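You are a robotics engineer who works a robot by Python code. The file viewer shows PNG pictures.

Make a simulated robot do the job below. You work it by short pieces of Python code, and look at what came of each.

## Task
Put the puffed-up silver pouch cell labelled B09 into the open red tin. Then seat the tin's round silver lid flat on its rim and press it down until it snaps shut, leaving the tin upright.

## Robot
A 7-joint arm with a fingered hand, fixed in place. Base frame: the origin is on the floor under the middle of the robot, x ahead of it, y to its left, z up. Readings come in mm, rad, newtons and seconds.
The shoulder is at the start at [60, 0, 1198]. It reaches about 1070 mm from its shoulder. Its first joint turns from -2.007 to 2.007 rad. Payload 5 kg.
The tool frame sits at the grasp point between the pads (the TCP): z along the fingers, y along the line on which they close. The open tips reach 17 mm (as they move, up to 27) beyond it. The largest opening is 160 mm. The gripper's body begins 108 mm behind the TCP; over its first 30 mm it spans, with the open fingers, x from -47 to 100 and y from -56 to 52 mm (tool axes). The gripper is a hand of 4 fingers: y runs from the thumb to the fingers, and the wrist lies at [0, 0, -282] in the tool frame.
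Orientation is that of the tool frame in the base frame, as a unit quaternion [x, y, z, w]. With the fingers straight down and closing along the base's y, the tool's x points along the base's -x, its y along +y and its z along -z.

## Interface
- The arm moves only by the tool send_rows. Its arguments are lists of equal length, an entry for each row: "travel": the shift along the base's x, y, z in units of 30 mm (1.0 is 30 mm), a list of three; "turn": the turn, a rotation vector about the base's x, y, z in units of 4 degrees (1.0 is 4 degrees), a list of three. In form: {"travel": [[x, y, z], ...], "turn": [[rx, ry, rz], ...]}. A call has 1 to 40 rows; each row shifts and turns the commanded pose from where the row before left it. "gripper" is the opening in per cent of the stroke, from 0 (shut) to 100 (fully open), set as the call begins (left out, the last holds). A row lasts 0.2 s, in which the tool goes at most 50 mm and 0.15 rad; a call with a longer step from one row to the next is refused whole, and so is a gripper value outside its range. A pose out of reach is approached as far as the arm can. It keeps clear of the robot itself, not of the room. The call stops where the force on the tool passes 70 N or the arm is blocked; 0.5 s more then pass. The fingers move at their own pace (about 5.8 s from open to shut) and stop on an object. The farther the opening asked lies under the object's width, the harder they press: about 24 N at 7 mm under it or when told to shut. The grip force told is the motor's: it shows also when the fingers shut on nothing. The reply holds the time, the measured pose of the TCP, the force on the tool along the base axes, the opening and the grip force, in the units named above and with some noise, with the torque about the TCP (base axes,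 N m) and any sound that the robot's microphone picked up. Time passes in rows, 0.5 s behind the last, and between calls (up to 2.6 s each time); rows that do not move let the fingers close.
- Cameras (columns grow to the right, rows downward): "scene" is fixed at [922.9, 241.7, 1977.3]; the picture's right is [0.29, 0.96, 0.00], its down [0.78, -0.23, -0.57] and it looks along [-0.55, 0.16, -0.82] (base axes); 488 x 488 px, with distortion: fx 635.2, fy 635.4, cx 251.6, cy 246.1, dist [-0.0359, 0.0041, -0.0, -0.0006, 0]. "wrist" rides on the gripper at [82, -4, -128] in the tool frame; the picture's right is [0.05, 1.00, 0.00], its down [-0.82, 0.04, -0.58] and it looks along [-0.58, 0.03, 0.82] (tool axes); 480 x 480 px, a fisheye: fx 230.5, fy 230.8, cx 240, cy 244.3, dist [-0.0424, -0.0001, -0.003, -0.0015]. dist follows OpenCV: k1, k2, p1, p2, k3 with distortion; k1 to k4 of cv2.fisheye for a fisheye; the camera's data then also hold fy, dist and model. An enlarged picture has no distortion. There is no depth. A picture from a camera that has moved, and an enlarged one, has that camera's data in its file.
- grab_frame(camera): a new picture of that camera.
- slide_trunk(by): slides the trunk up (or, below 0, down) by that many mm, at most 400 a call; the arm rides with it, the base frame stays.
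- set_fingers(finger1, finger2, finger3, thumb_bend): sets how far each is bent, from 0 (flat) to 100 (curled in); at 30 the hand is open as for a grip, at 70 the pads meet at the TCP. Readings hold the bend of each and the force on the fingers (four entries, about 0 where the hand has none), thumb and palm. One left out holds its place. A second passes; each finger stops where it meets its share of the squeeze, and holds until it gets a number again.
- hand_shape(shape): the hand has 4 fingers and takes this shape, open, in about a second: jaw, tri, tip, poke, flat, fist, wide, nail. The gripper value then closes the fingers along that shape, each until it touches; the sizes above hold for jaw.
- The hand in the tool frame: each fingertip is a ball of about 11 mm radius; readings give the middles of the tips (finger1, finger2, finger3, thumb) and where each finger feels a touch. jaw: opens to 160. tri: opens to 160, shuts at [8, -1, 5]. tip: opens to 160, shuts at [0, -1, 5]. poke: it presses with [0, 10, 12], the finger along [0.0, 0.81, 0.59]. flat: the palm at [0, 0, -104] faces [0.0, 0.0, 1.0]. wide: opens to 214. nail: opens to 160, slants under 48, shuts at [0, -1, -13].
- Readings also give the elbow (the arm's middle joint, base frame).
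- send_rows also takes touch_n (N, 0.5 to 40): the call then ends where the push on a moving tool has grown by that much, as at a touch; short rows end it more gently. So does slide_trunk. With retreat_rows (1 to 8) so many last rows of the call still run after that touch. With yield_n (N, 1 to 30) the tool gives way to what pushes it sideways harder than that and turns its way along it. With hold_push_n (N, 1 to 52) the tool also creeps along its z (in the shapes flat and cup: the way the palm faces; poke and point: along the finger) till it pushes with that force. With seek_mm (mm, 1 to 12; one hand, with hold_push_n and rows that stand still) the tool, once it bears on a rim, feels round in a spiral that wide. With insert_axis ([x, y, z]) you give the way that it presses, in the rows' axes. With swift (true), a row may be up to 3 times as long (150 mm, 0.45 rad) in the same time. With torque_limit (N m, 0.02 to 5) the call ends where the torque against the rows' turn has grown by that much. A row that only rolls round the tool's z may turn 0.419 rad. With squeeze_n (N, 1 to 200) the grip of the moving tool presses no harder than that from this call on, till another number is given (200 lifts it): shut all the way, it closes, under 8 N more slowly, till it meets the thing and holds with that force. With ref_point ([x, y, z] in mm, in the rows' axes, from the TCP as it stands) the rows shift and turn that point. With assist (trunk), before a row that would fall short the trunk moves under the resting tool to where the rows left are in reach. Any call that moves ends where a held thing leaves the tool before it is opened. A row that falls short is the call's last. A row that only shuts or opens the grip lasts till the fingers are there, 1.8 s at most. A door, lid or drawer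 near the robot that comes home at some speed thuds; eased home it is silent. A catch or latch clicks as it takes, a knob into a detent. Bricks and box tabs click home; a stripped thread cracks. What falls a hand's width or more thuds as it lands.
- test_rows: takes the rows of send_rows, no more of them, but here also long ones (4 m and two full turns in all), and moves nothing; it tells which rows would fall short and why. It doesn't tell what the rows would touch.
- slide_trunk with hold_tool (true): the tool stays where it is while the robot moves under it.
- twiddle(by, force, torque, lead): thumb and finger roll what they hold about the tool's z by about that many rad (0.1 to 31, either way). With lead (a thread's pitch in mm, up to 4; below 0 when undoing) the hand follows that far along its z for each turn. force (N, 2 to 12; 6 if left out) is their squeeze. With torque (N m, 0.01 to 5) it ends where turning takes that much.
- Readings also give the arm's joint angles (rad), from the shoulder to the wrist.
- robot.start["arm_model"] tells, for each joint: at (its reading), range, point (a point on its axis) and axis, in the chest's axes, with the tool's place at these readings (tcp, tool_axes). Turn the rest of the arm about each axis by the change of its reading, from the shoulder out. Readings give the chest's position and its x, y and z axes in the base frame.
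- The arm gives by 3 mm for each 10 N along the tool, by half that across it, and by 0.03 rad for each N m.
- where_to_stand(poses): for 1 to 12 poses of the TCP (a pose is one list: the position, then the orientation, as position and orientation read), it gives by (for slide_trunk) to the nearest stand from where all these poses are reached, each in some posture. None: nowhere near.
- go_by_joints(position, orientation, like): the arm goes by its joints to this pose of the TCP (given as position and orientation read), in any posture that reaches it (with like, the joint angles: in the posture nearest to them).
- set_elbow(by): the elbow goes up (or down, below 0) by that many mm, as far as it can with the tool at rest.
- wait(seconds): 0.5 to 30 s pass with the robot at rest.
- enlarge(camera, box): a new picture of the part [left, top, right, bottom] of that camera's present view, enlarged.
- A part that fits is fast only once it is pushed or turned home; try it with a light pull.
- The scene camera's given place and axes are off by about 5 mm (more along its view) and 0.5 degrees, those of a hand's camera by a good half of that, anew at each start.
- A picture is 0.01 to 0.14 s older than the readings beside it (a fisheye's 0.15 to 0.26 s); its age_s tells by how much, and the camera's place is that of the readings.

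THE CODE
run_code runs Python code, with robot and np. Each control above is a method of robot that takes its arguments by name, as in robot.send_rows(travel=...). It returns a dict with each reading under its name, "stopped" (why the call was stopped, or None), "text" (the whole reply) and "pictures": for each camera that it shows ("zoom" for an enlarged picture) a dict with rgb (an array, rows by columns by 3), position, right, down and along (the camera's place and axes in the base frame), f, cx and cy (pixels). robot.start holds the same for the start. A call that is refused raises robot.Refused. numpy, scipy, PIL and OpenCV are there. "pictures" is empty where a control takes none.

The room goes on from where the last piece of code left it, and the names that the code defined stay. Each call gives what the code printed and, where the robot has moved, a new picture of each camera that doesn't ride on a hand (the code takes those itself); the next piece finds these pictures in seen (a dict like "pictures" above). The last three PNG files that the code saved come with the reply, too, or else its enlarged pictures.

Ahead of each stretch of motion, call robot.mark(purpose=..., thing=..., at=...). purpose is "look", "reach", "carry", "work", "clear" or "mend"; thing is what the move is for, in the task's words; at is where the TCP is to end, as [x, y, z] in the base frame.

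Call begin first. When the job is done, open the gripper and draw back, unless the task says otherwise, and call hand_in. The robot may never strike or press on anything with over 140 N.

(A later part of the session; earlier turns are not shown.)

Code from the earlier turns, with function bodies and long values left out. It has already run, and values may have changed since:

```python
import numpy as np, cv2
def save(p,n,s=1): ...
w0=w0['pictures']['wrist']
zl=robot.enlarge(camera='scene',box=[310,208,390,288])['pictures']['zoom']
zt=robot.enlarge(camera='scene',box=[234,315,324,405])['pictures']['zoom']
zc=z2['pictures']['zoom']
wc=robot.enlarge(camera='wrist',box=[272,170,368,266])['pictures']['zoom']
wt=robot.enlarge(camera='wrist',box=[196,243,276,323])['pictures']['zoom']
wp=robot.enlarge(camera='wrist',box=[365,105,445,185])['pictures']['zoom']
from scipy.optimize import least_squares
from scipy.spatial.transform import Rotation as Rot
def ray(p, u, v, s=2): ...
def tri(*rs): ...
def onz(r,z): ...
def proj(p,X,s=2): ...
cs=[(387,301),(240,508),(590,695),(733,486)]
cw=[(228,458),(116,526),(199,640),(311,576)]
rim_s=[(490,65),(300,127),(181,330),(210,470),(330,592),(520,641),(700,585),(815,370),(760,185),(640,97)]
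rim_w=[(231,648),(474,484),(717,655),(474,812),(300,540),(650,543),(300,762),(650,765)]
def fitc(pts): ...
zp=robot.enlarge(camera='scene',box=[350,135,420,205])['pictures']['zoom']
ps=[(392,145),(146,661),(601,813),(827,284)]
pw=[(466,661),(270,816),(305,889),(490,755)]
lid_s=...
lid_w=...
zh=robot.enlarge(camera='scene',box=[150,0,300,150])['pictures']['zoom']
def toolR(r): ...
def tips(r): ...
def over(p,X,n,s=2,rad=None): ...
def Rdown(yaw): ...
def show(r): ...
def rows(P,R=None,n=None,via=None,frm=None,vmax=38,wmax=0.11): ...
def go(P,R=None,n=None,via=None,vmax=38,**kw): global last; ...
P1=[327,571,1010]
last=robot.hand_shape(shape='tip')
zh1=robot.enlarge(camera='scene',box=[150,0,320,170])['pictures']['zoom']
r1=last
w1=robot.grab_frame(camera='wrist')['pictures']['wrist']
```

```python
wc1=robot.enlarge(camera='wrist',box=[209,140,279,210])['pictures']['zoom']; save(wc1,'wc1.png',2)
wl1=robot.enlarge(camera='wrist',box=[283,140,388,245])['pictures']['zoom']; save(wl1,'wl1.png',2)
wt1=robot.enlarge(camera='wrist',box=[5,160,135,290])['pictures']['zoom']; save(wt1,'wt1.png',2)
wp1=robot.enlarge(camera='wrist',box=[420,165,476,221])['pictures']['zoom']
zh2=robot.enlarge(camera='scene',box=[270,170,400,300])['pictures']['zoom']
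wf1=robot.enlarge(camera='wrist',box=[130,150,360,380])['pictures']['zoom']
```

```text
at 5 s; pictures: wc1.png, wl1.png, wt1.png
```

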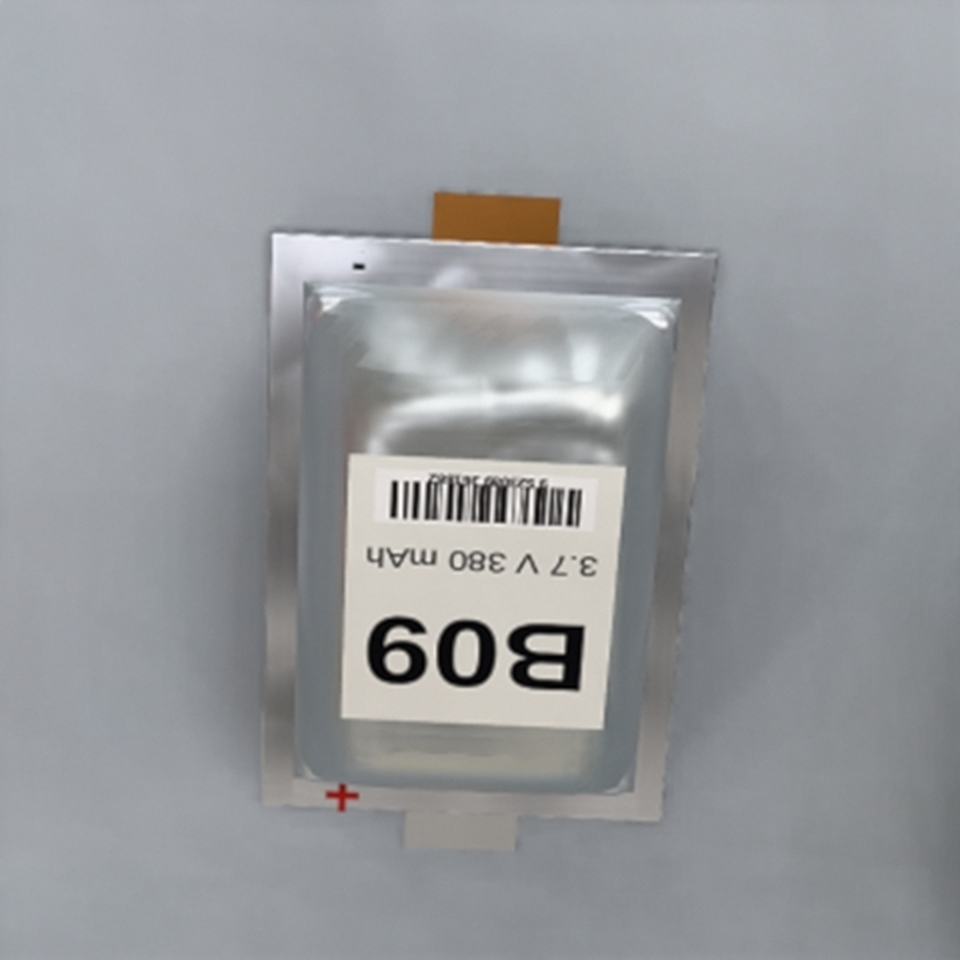

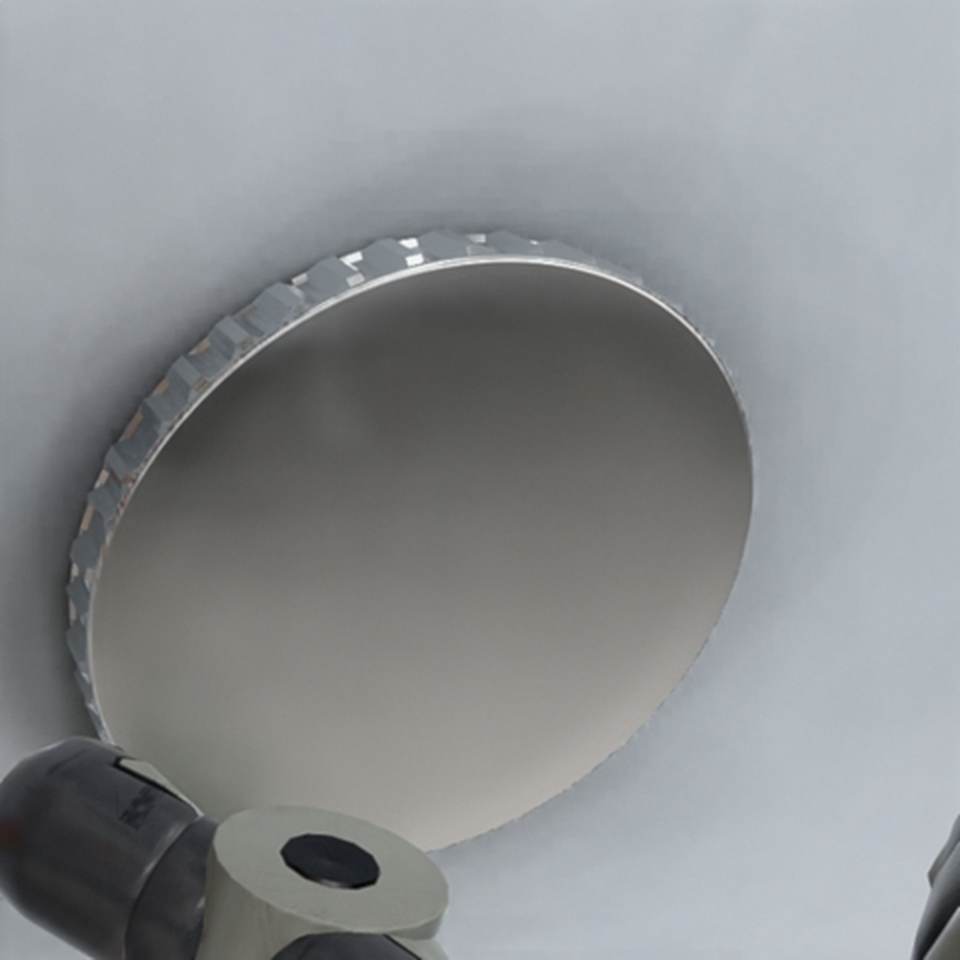

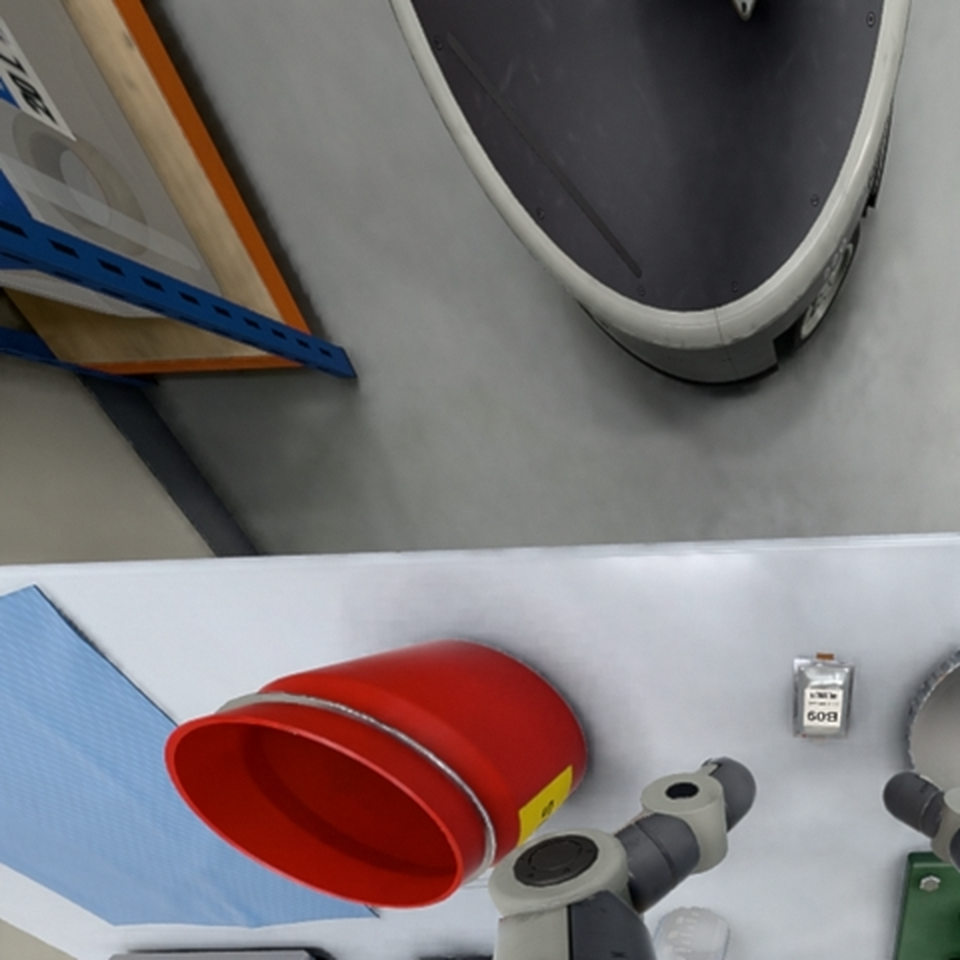

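```python
save(wp1,'wp1.png',2); over(zh2,tips(last),'zh2.png',rad=11); over(wf1,tips(last),'wf1.png',rad=11)
```

```text
at 5 s; pictures: wp1.png, zh2.png, wf1.png
```

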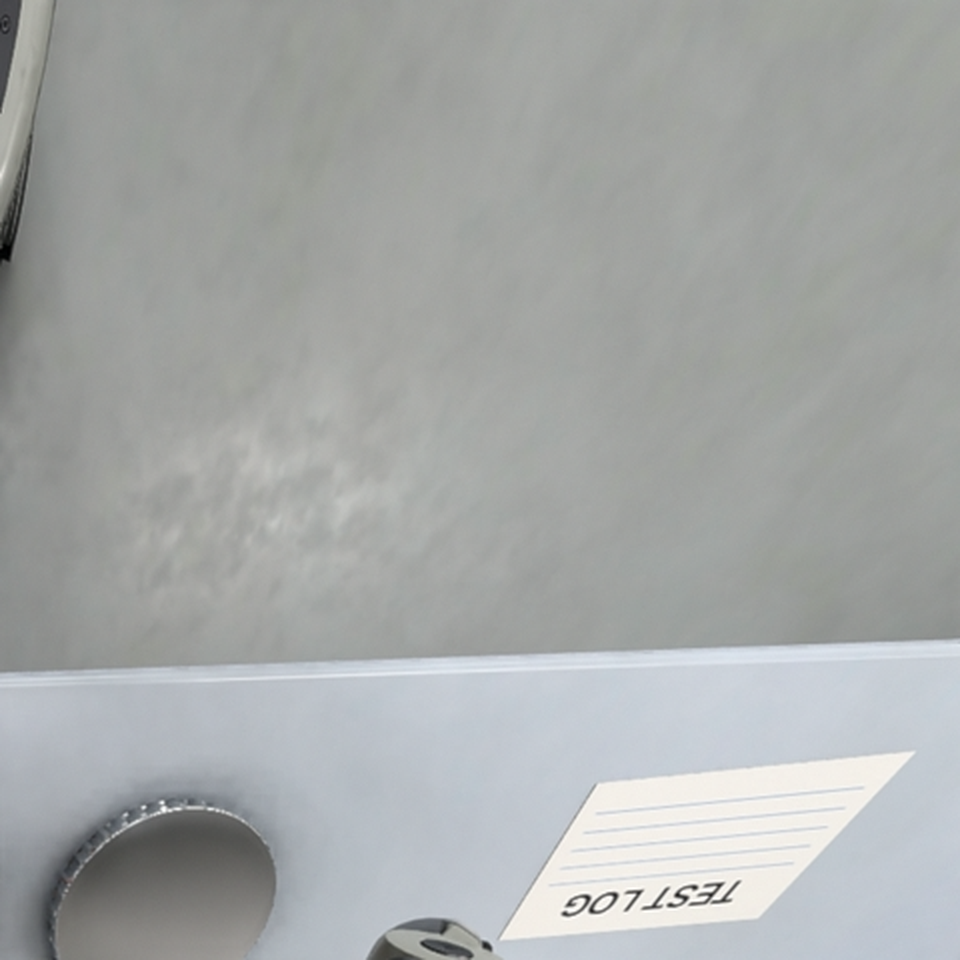

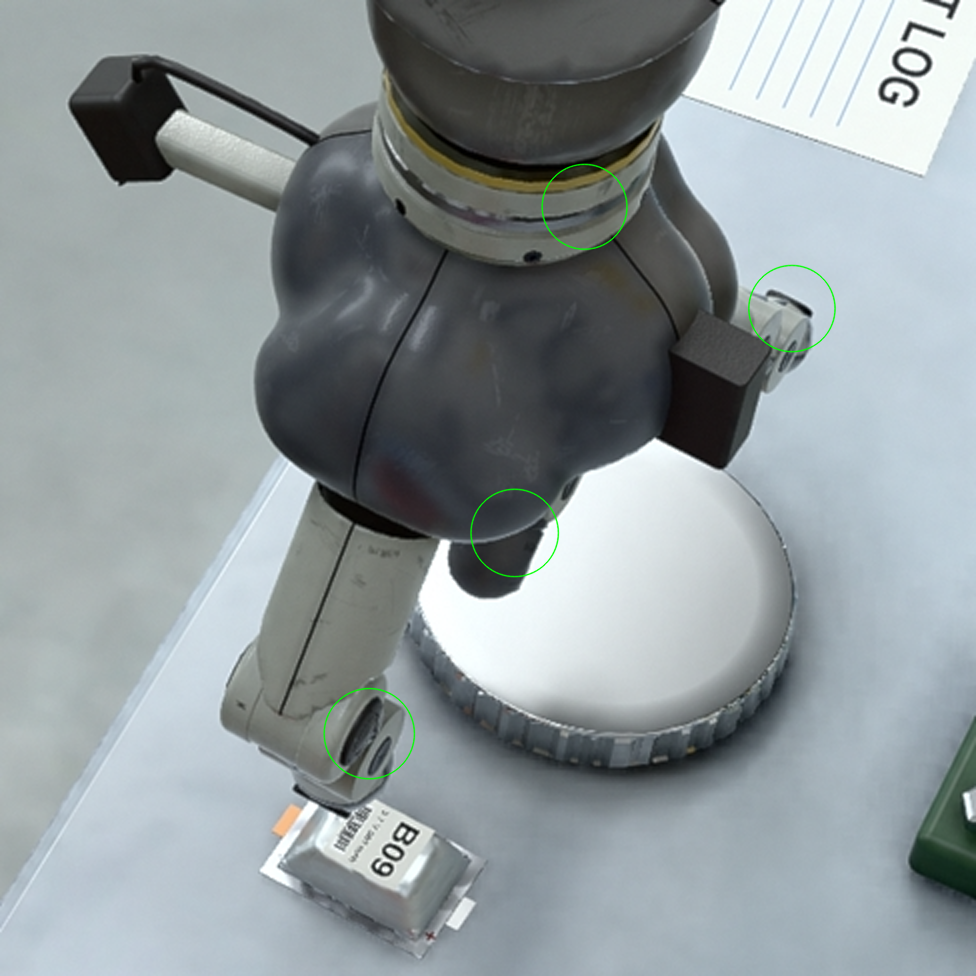

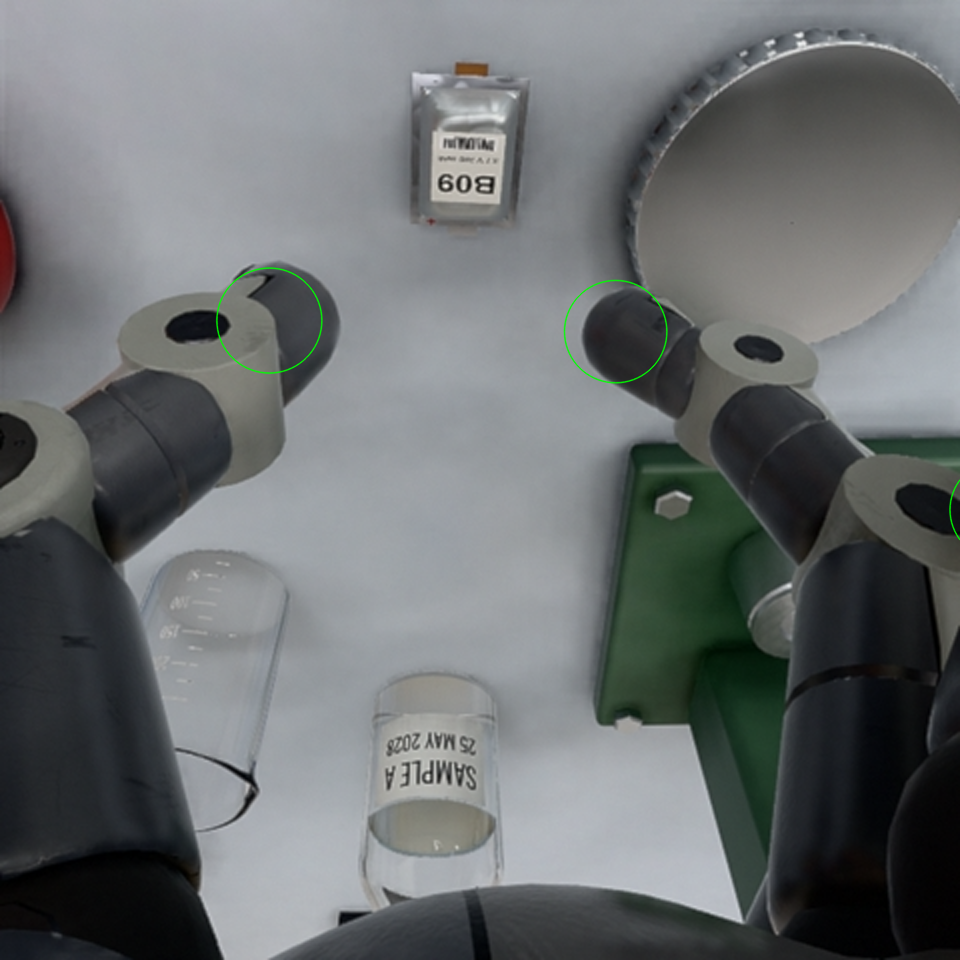

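```python
PT={} # name -> list of (view,pic,uv)
def addp(n,view,p,uv): PT.setdefault(n,[]).append((view,p,uv))
for i,(a,b,c) in enumerate(zip(cs,cw,[(719,253),(272,232),(261,805),(662,821)])):
    addp(f'c{i}','S',zc,a);addp(f'c{i}','W0',wc,b);addp(f'c{i}','W1',wc1,c)
for i,(a,b,c) in enumerate(zip(ps,pw,[(915,751),(596,784),(500,940),(762,918)])):
    addp(f'p{i}','S',zp,a);addp(f'p{i}','W0',wp,b);addp(f'p{i}','W1',wp1,c)
for i,(a,b,c) in enumerate([((460,337),(240,526),(626,466)),((621,421),(276,580),(603,729))]):
    addp(f'l{i}','S',zc,a);addp(f'l{i}','W0',wc,b);addp(f'l{i}','W1',wc1,c)
CI={'rim':[('S',zt,rim_s),('W0',wt,rim_w),('W1',wt1,[(165,755),(185,722),(235,713),(300,726),(380,765),(440,820),(463,870),(445,900),(400,908),(330,897),(250,860),(190,805)])],
    'lid':[('S',zl,lid_s),('W0',wc,lid_w),('W1',wl1,[(88,630),(130,490),(220,373),(340,293),(500,256),(620,278),(710,350),(753,480),(715,630),(620,748),(500,825)])]}
KN=[('W1',wf1,(626,333),tips(r1)[1],0.8),('W1',wf1,(283,318),tips(r1)[3],0.8),
    ('S',zh2,(487,560),tips(r1)[1],1.5),('S',zh,(835,763),tips(robot.start)[2],1.5),('S',zh,(122,818),tips(robot.start)[3],1.5)]
def corr(p,e):
    M=np.c_[p['right'],p['down'],p['along']];q=dict(p)
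    q['position']=p['position']+M@e[3:6];M2=M@Rot.from_rotvec(e[:3]/1000).as_matrix()
    q['right'],q['down'],q['along']=M2.T;return q
CI0={'rim':[483,430,1006,49.5],'lid':[265,660,910,52]}
EXTRA=[]
def BA():
    views=sorted({v for o in PT.values() for v,_,_ in o}|{v for o in CI.values() for v,_,_ in o}-{'S'});views=[v for v in views if v!='S']
    pn=list(PT);cn=list(CI)
    x0=np.r_[np.zeros(12+6*len(views)),np.concatenate([tri(*[ray(p,*uv) for _,p,uv in PT[n]])[0] for n in pn]),np.concatenate([CI0[n] for n in cn])]
    def unpack(x):
        E={'S':x[:6]}
        for i,v in enumerate(views):E[v]=x[6:12]+x[12+6*i:18+6*i]
        E['W']=x[6:12]
        k=12+6*len(views);P={n:x[k+3*i:k+3*i+3] for i,n in enumerate(pn)};k+=3*len(pn)
        C={n:x[k+4*i:k+4*i+4] for i,n in enumerate(cn)};return E,P,C
    def f(x):
        E,P,C=unpack(x)
        r=[x[:6]/[7,7,7,5,5,8],x[6:12]/[4,4,4,2.5,2.5,3]]+[x[12+6*i:18+6*i]/[1.2,1.2,1.2,.3,.3,.3] for i in range(len(views))]
        for n in pn:
            for v,p,uv in PT[n]: r.append((proj(corr(p,E[v]),P[n])[0]-uv)/1.5)
        for n in cn:
            for v,p,uvs in CI[n]:
                q=corr(p,E[v]);r.append([(np.linalg.norm(onz(ray(q,*uv),C[n][2])[:2]-C[n][:2])-C[n][3])/.5 for uv in uvs])
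        for v,p,uv,X,s in KN:
            o,d=ray(corr(p,E[v if v=='S' else 'W']),*uv);r.append(np.cross(X-o,d)/s)
        for g in 'pc':
            z=np.array([P[f'{g}{i}'][2] for i in range(4)]);r.append((z-z.mean())/.3)
        for g in EXTRA: r.append(np.atleast_1d(g(E,P,C)))
        return np.concatenate(r)
    s=least_squares(f,x0,loss='soft_l1');sd=np.sqrt(np.diag(np.linalg.inv(s.jac.T@s.jac)))
    print('cost',s.cost,len(s.fun))
    for a,b in zip(unpack(s.x),unpack(sd)):
        for k in a: print(k,a[k],'+-',b[k])
    return unpack(s.x)
E,P,C=BA()
cc=np.mean([P[f'c{i}'] for i in range(4)],0);print(cc)
d=P['c0']-P['c1']+P['c3']-P['c2'];print(np.degrees(np.arctan2(-d[0],d[1])))
# finger joints in tool frame
q=corr(wf1,E['W']);Rt=toolR(r1)
def ontoolx(q,uv,x,r):
    o,d=ray(q,*uv);Rt=toolR(r);o=Rt.T@(o-r['position']);d=Rt.T@d;return o+d*(x-o[0])/d[0]
for n,uv,x in [('f dip',(759,348),11),('f dip out',(817,365),11),('f pip',(935,508),12),('f pip in',(845,490),12),('t dip',(197,326),14),('t dip out',(119,340),14),('t pip',(-15,450),15),('t pip in',(85,440),15)]:
    print(n,ontoolx(q,uv,x,r1))
q=corr(wc1,E['W1']);print([onz(ray(q,*uv),cc[2]+1) for uv in [(682,298),(304,281),(294,778),(634,793)]])
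```

```text
cost 37.045148917749756 172
S [12.06  6.02 -3.65 -0.15  7.45  4.09] +- [3.35 2.72 3.05 3.2  3.81 3.36]
W0 [ 2.07  4.65 -0.21 -2.41  0.38  1.15] +- [4.35 4.48 3.85 1.03 1.06 1.51]
W1 [ 5.9   1.   -0.85 -2.57  0.31  1.2 ] +- [5.26 4.1  3.86 1.   1.06 1.51]
W [ 3.33  1.94 -0.53 -2.52  0.34  1.15] +- [2.52 2.54 2.8  0.7  0.76 1.21]
c0 [292.88 567.83 901.29] +- [0.86 0.84 1.36]
c1 [316.29 540.42 901.26] +- [0.88 0.84 1.35]
c2 [353.61 572.01 901.51] +- [0.93 0.89 1.37]
c3 [330.13 599.69 901.13] +- [0.9  0.9  1.37]
p0 [ -3.12 835.9  901.57] +- [1.13 1.46 1.76]
p1 [ 93.12 751.53 901.54] +- [0.98 1.17 1.74]
p2 [143.18 809.04 901.51] +- [1.03 1.21 1.74]
p3 [ 46.86 893.13 901.55] +- [1.19 1.47 1.76]
l0 [307.81 571.19 913.79] +- [0.85 0.84 1.33]
l1 [324.61 585.58 913.54] +- [0.87 0.85 1.33]
rim [ 478.92  430.7  1008.44   49.26] +- [1.06 0.96 1.35 0.16]
lid [261.37 657.94 915.84  51.67] +- [0.86 0.87 1.34 0.15]
[323.23 569.99 901.3 ]
40.40400534926696
f dip [ 11.    52.82 -16.57]
f dip out [ 11.    61.44 -21.38]
f pip [ 12.    62.43 -56.83]
f pip in [ 12.    51.39 -53.94]
t dip [ 14.   -45.45 -21.84]
t dip out [ 14.   -56.43 -27.05]
t pip [ 15.  -62.8 -55.4]
t pip in [ 15.   -51.22 -52.76]
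[array([297.19, 567.91, 902.3 ]), array([317.14, 544.69, 902.3 ]), array([349.48, 572.32, 902.3 ]), array([329.7 , 595.57, 902.3 ])]
at 5 s; pictures: none, as the robot has not moved
```

```python
robot.mark(purpose='reach',thing='pouch cell B09',at=[322.4,571,918.5])
go([322.4,571.0,928],Rdown(40.4),n=6)
r2=last
wc2=robot.enlarge(camera='wrist',box=[165,140,315,290])['pictures']['zoom']
q=corr(wc2,E['W'])
over(q,np.array([P[k] for k in ('c0','c1','c2','c3','l0','l1')]+list(tips(last))),'wc2.png')
w2=robot.grab_frame(camera='wrist')['pictures']['wrist']; save(w2,'w2.png',2)
zh3=robot.enlarge(camera='scene',box=[270,190,400,320])['pictures']['zoom']; over(corr(zh3,E['S']),tips(last),'zh3.png',rad=11)
```

```text
stopped None; t 6.6; position [320.8, 570.7, 928.2]; orientation [-0.344, 0.939, 0.0, -0.001]; force [0.0, -0.8, 0.4]; ft_torque [0.0, 0.01, 0.01]; grip_width 50.3; grip_force 0.0; bend [2.0, 58.0, 2.0, 57.0]; finger forces [0.0, 0.0, 0.1, 0.0, 0.0, 0.1]; fingertips [[29.7, 123.3, -13.4], [-0.3, 35.4, 5.8], [-30.4, 122.7, -13.4], [0.0, -38.1, 4.0]]; 
 {"joints allow a turn about the tool's z of": [5.236, -1.92]}
at 7 s; pictures: scene, wc2.png, w2.png, zh3.png
```

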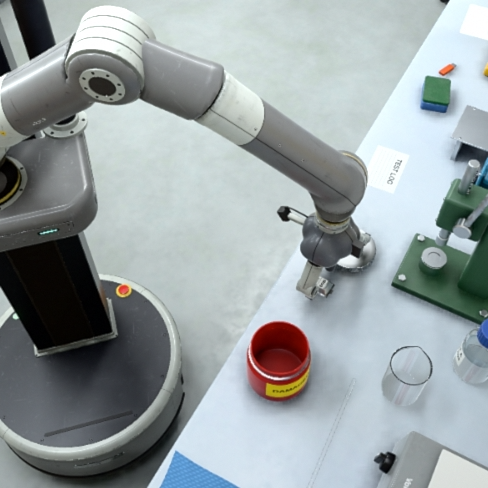

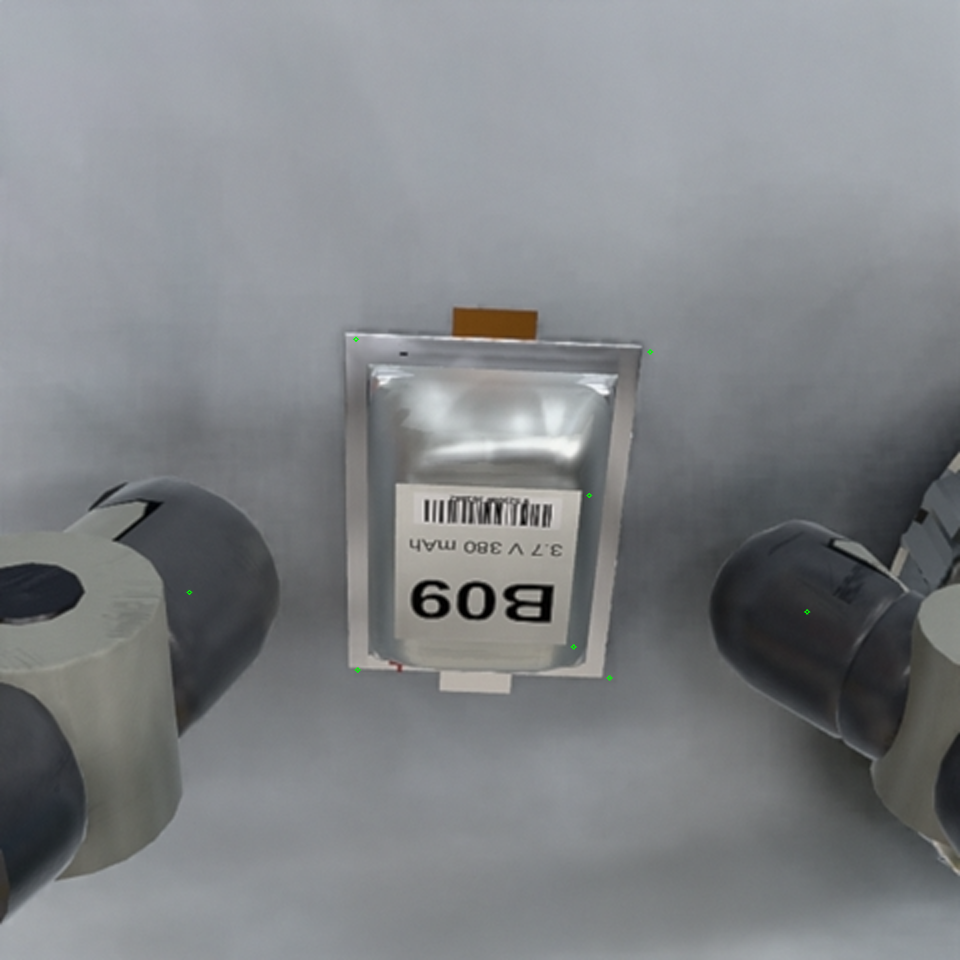

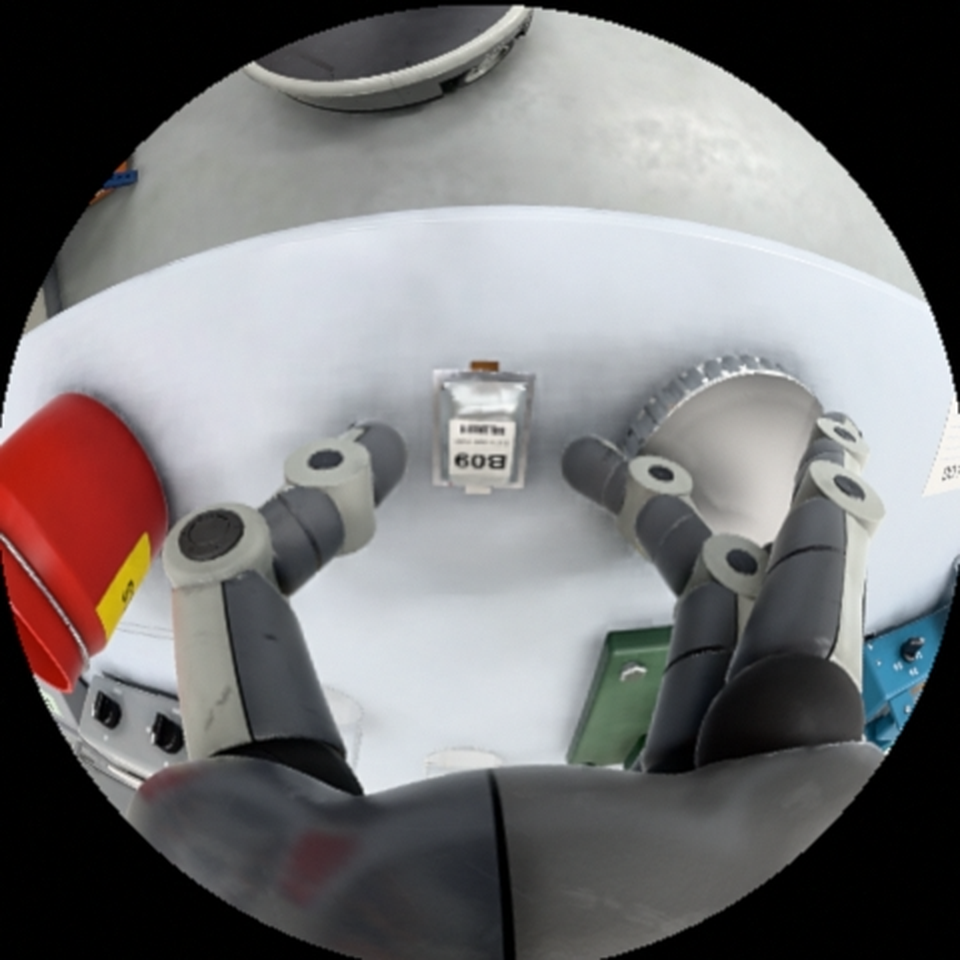

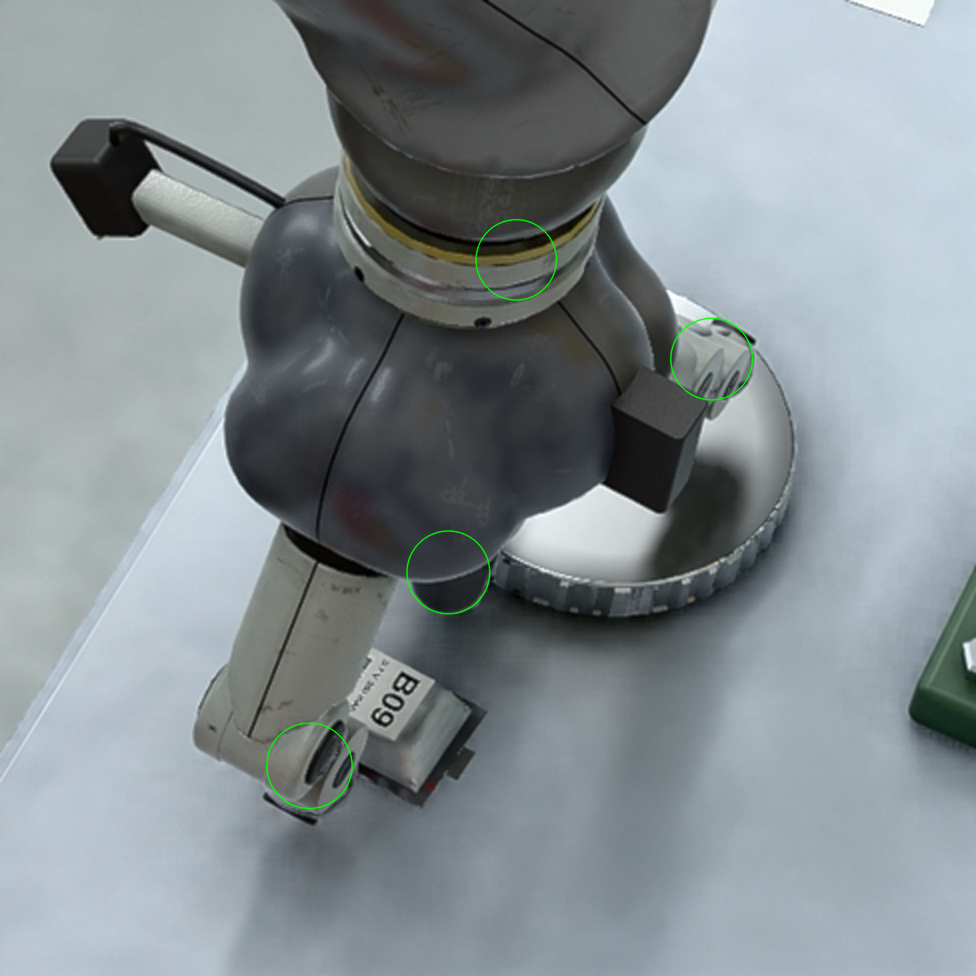

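```python
for n,uv in zip(('c0','c1','c2','c3','l0','l1'),[(643,345),(345,333),(349,667),(603,677),(581,490),(566,644)]): addp(n,'W2',wc2,uv)
E,P,C=BA()
cc=np.mean([P[f'c{i}'] for i in range(4)],0);print(cc)
yt=toolR(last)[:,1]
T=cc+1.3*yt; T[2]=cc[2]+16.0
print(T)
robot.mark(purpose='reach',thing='pouch cell B09',at=T.tolist())
go(T,None,n=6,touch_n=3)
```

```text
cost 41.32572813990693 190
S [11.27  5.26 -2.25  0.35  6.41  5.28] +- [3.13 2.62 2.98 3.17 3.58 3.35]
W0 [ 2.06  3.28 -0.67 -2.25  0.48  1.46] +- [4.82 4.31 3.81 1.05 1.08 1.53]
W1 [ 7.94 -0.66 -1.13 -2.73  0.39  1.2 ] +- [4.8  4.56 3.82 1.16 1.08 1.6 ]
W2 [ 3.67  2.07 -0.66 -2.1   0.48  1.72] +- [3.91 3.79 3.99 1.12 1.07 1.66]
W [ 3.67  1.57 -0.81 -2.37  0.44  1.44] +- [2.74 2.49 2.81 0.72 0.78 1.23]
c0 [292.9  567.07 901.47] +- [0.79 0.76 1.36]
c1 [316.31 539.64 901.52] +- [0.82 0.76 1.36]
c2 [353.6  571.2  901.76] +- [0.86 0.81 1.36]
c3 [330.15 598.87 901.41] +- [0.83 0.82 1.37]
p0 [ -2.54 835.05 901.21] +- [1.11 1.43 1.71]
p1 [ 93.43 750.78 901.2 ] +- [0.97 1.12 1.69]
p2 [143.52 808.14 901.16] +- [1.03 1.14 1.69]
p3 [ 47.46 892.13 901.18] +- [1.19 1.42 1.71]
l0 [307.84 570.44 913.94] +- [0.79 0.76 1.33]
l1 [324.64 584.81 913.76] +- [0.81 0.78 1.32]
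rim [ 478.62  430.2  1008.77   49.2 ] +- [1.04 0.95 1.35 0.16]
lid [261.52 657.11 915.83  51.57] +- [0.81 0.79 1.33 0.15]
[323.24 569.2  901.54]
[322.4  570.19 917.54]
stopped stopped in row 6: the force on the tool changed by as much as was asked; the commanded pose now lies on the row's line, as far along as the tool got; t 8.5; position [322.5, 570.9, 918.2]; orientation [-0.346, 0.938, -0.001, 0.0]; force [-0.8, 0.0, 0.0]; ft_torque [0.01, 0.02, 0.03]; grip_width 51.0; grip_force 0.0; bend [2.0, 57.0, 2.0, 57.0]; finger forces [0.0, 0.7, 0.1, 0.0, 0.1, 0.0]; fingertips [[29.7, 123.3, -13.4], [-0.4, 35.6, 5.5], [-30.4, 122.7, -13.4], [0.0, -38.1, 4.0]]; 
 {'touch': [None, [1.9, 34.5, 18.7], None, None], "joints allow a turn about the tool's z of": [5.236, -1.92], 'stopped in row 6': "the force on the tool changed by as much as was asked; the commanded pose now lies on the row's line, as far along as the tool got"}
at 9 s; pictures: scene
```

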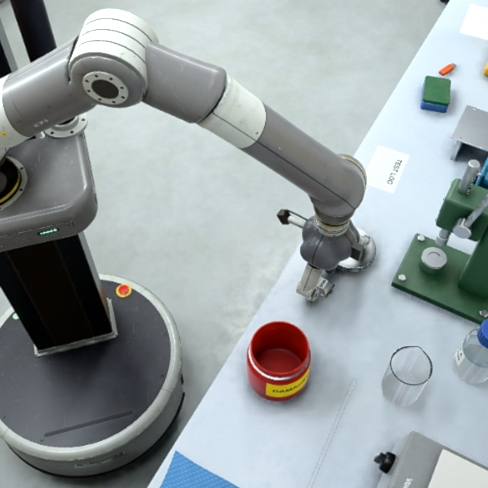

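```python
Z=[0,0,0]
def still(n,first=None,**kw):
    global last
    tr=[Z]*n
    if first is not None: tr=[(np.array(first)/30).tolist()]+tr[1:]
    last=robot.send_rows(travel=tr,turn=[Z]*n,**kw); show(last); return last
still(2,first=[0.3,-0.4,0.6],gripper=0,squeeze_n=5)
wc3=robot.enlarge(camera='wrist',box=[165,140,315,290])['pictures']['zoom']
over(corr(wc3,E['W']),np.array([P[k] for k in ('c0','c1','c2','c3','l0','l1')]+list(tips(last))),'wc3.png')
```

```text
stopped None; t 10.8; position [322.5, 571.2, 920.2]; orientation [-0.346, 0.938, 0.0, 0.001]; force [-0.7, 0.5, 4.4]; ft_torque [0.31, 0.27, -0.01]; grip_width 15.8; grip_force 4.8; bend [16.0, 67.0, 16.0, 66.0]; finger forces [1.8, 3.0, 1.6, 0.0, 3.3, 0.0]; fingertips [[29.7, 109.1, -3.0], [-0.1, 16.9, 6.4], [-29.8, 109.1, -1.7], [0.3, -20.6, 3.4]]; 
 {'touch': [[29.6, 109.5, 6.7], [-0.5, 10.8, 12.7], [-30.2, 108.5, 6.8], [0.0, -11.9, 10.2]], "joints allow a turn about the tool's z of": [5.236, -1.92]}
at 11 s; pictures: scene, wc3.png
```

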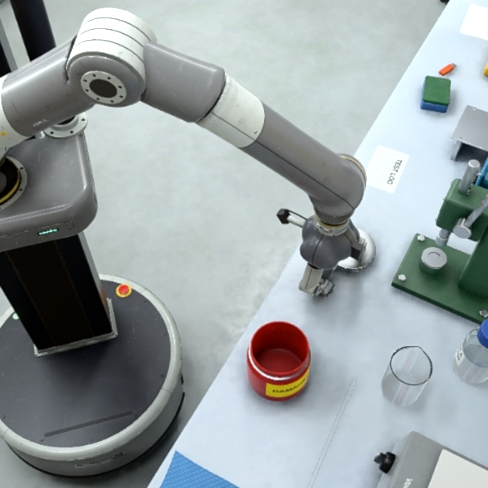

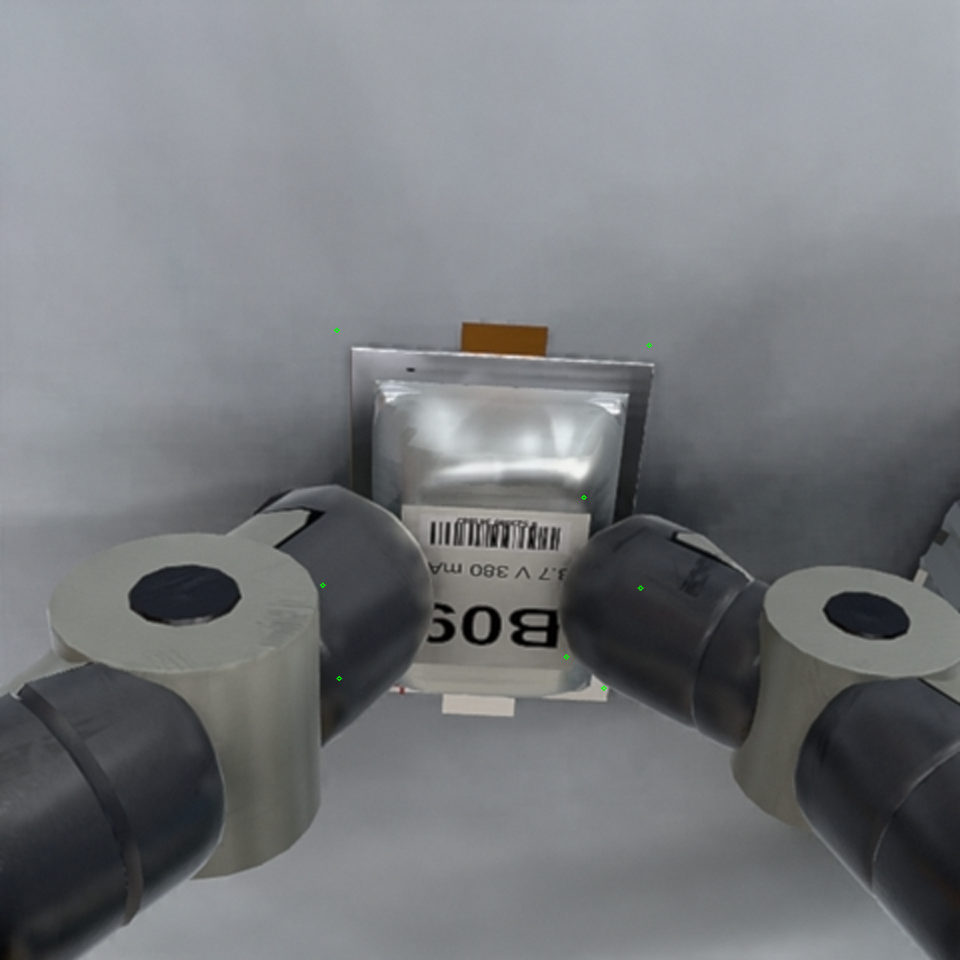

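```python
last=robot.wait(seconds=0.5); show(last)
wc3=robot.enlarge(camera='wrist',box=[200,180,284,264])['pictures']['zoom']
over(corr(wc3,E['W']),tips(last),'wc3.png',rad=11)
w3=robot.grab_frame(camera='wrist')['pictures']['wrist']; save(w3,'w3.png',2)
zh3=robot.enlarge(camera='scene',box=[290,225,380,315])['pictures']['zoom']; over(corr(zh3,E['S']),np.array([P[k] for k in ('c0','c1','c2','c3','l0','l1')]),'zh3.png')
```

```text
stopped None; t 11.4; position [323.5, 571.0, 923.0]; orientation [-0.345, 0.939, 0.006, 0.0]; force [-1.2, 0.7, 5.8]; ft_torque [0.38, 0.3, -0.04]; grip_width 14.4; grip_force 5.0; bend [19.0, 67.0, 20.0, 66.0]; finger forces [2.3, 3.5, 2.0, 0.0, 3.8, 0.0]; fingertips [[29.7, 104.2, -0.3], [-0.1, 16.9, 6.4], [-29.8, 103.8, 0.0], [-0.5, -19.4, 3.8]]; 
 {'mean force': [-0.9, 0.92, 5.41], 'touch': [[30.1, 104.3, 9.0], [0.8, 10.8, 13.5], [-30.5, 104.0, 8.6], [0.5, -10.9, 10.4]]}
at 11 s; pictures: scene, wc3.png, w3.png, zh3.png
```

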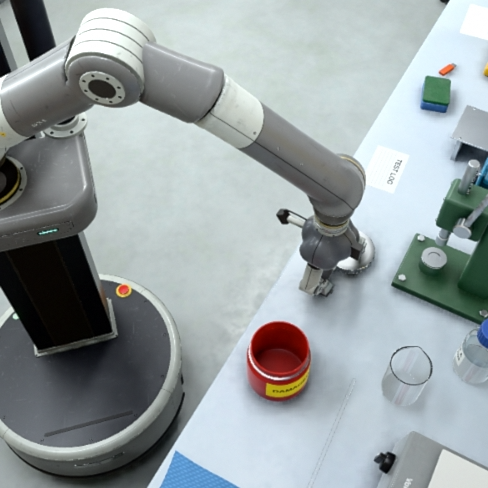

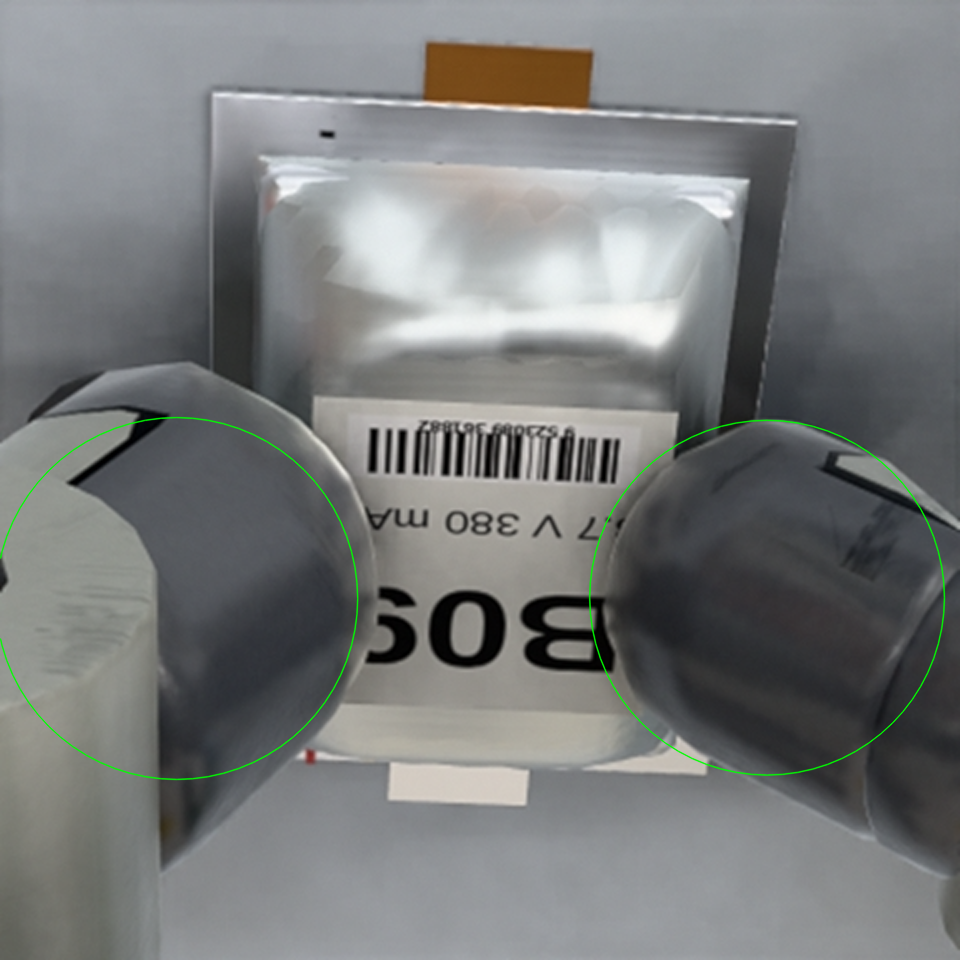

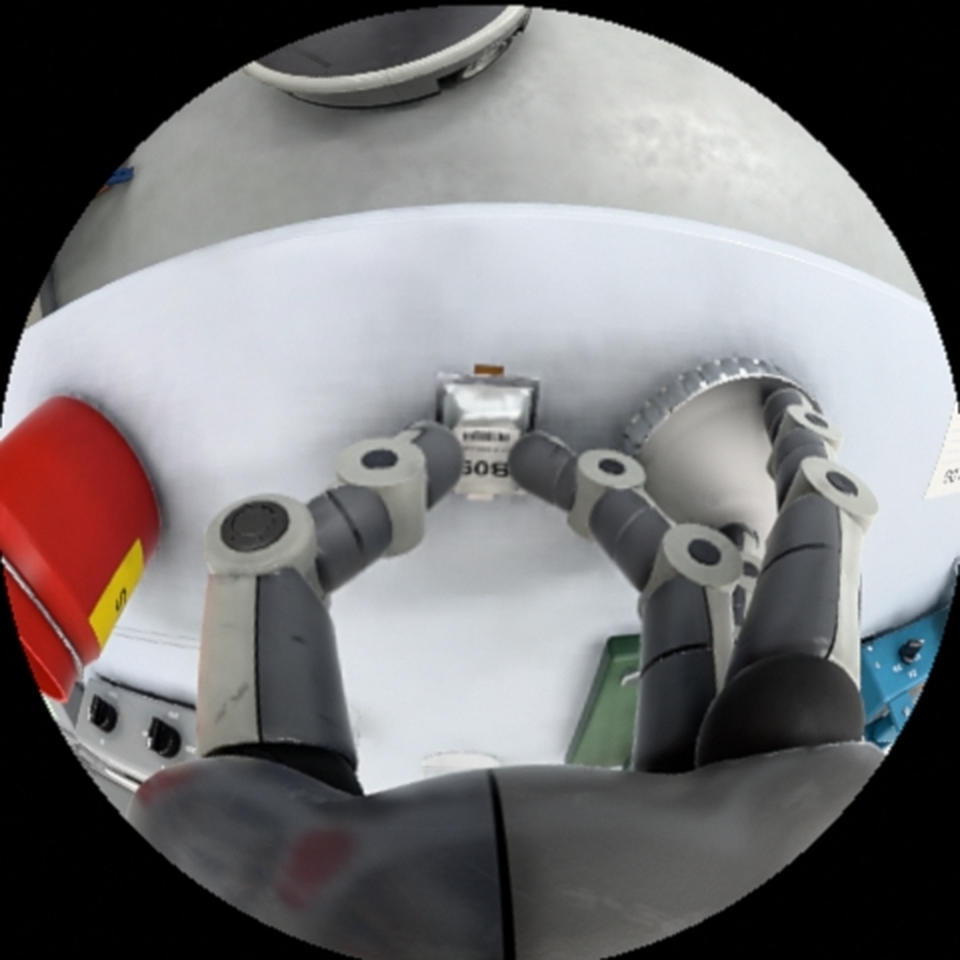

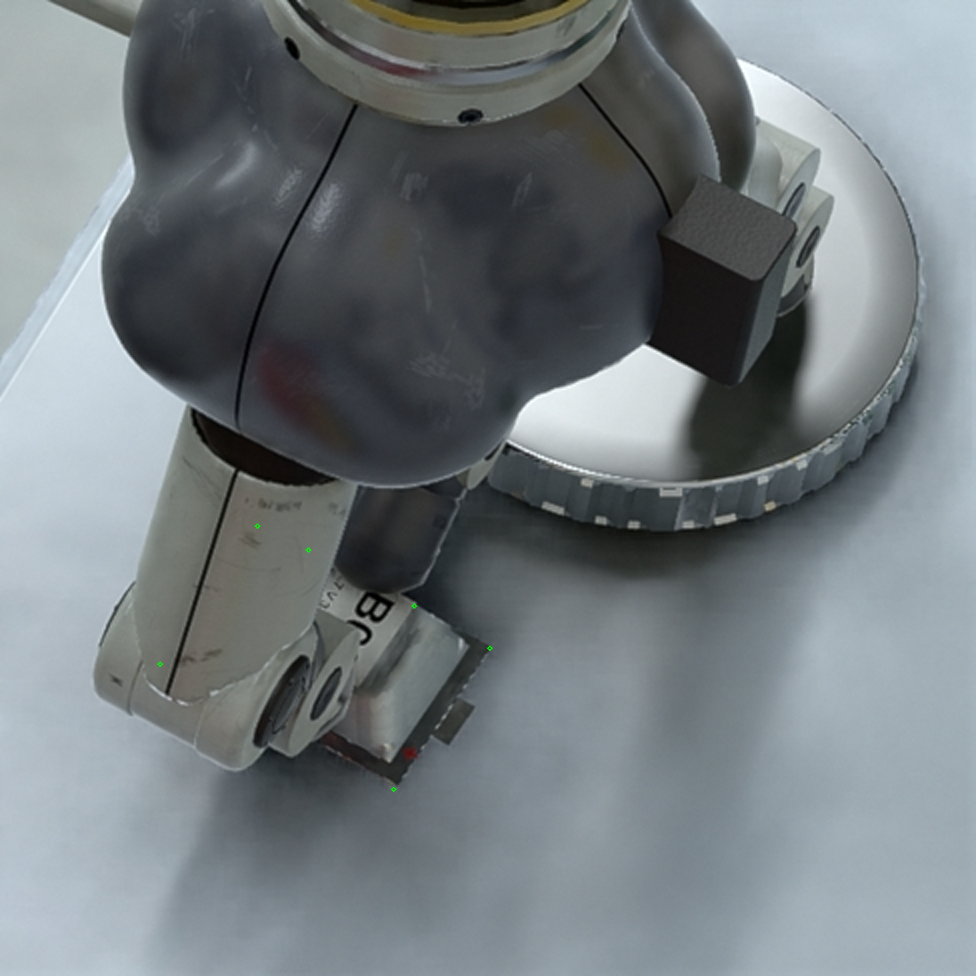

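```python
names=('c0','c1','c2','c3','l0','l1')
M=np.array([P[k] for k in names])-cc
def cellpose(p,obs,r):
    q=corr(p,E['W']);idx=[i for i,o in enumerate(obs) if o is not None];O=np.array([obs[i] for i in idx])
    s=least_squares(lambda x:(proj(q,Rot.from_rotvec(x[3:]).apply(M[idx])+x[:3])-O).ravel(),np.r_[np.array(r['position'])-[0,0,17],0,0,0])
    Rt=toolR(r);print('world',s.x[:3],'tool',Rt.T@(s.x[:3]-r['position']),'rot',np.degrees(s.x[3:]),'res',np.abs(s.fun).max())
    return s.x
cellpose(wc2,[(643,345),(345,333),(349,667),(603,677),(581,490),(566,644)],r2)
cellpose(wc2,[(655,364),(351,348),None,(606,701),(589,515),None],r2)
cellpose(wc3,[(797,121),(212,92),None,(706,775),(678,413),None],last)
q=corr(wc1,E['W1']);print([onz(ray(q,*uv),913.85) for uv in [(626,466),(350,453),(341,717),(603,729)]])
print(wc3['position'],np.array(last['position'])+toolR(last)@[82,-4,-128]);print(wc2['position'],np.array(r2['position'])+toolR(r2)@[82,-4,-128])
```

```text
world [323.1  568.55 902.45] tool [-0.41 -3.15 25.75] rot [0.33 0.02 0.09] res 0.6219107206886747
world [322.92 569.08 907.61] tool [-0.61 -2.62 20.59] rot [ 0.34  0.06 -0.95] res 1.945709152353004
world [323.73 570.37 902.01] tool [ 0.32 -0.86 20.98] rot [ 0.33 -0.78 -0.52] res 3.2034318345934025
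[array([307.9 , 570.56, 913.85]), array([322.16, 553.82, 913.85]), array([338.89, 567.99, 913.85]), array([324.62, 584.79, 913.85])]
[ 264.1  512.4 1050.4] [ 264.12  513.42 1050.61]
[ 262.3  513.4 1055.4] [ 261.03  514.76 1056.35]
at 11 s; pictures: none, as the robot has not moved
```

```python
robot.mark(purpose='mend',thing='pouch cell B09',at=[322.6,570.6,918.4])
last=robot.set_fingers(finger1=0,finger3=0,finger2=61,thumb_bend=61); show(last)
wc4=robot.enlarge(camera='wrist',box=[190,170,294,274])['pictures']['zoom']
over(corr(wc4,E['W']),np.array([P[k] for k in names]+list(tips(last))),'wc4.png')
print(wc4['position'],np.array(last['position'])+toolR(last)@[82,-4,-128])
```

```text
stopped None; t 12.7; position [322.3, 570.3, 918.9]; orientation [-0.345, 0.939, 0.0, 0.001]; force [0.0, 0.0, 0.3]; ft_torque [0.02, 0.0, 0.0]; grip_width 133.6; grip_force 0.1; bend [9.0, 64.0, 10.0, 62.0]; finger forces [0.1, 0.0, 0.0, 0.0, 0.0, 0.1]; fingertips [[29.8, 115.6, -9.2], [0.5, 23.0, 5.6], [-29.9, 116.4, -8.0], [-0.3, -28.6, 4.2]]; 
 {'mean force': [-0.16, 0.13, 2.41]}
[ 264.   514.4 1047.5] [ 262.16  514.07 1046.75]
at 13 s; pictures: scene, wc4.png
```

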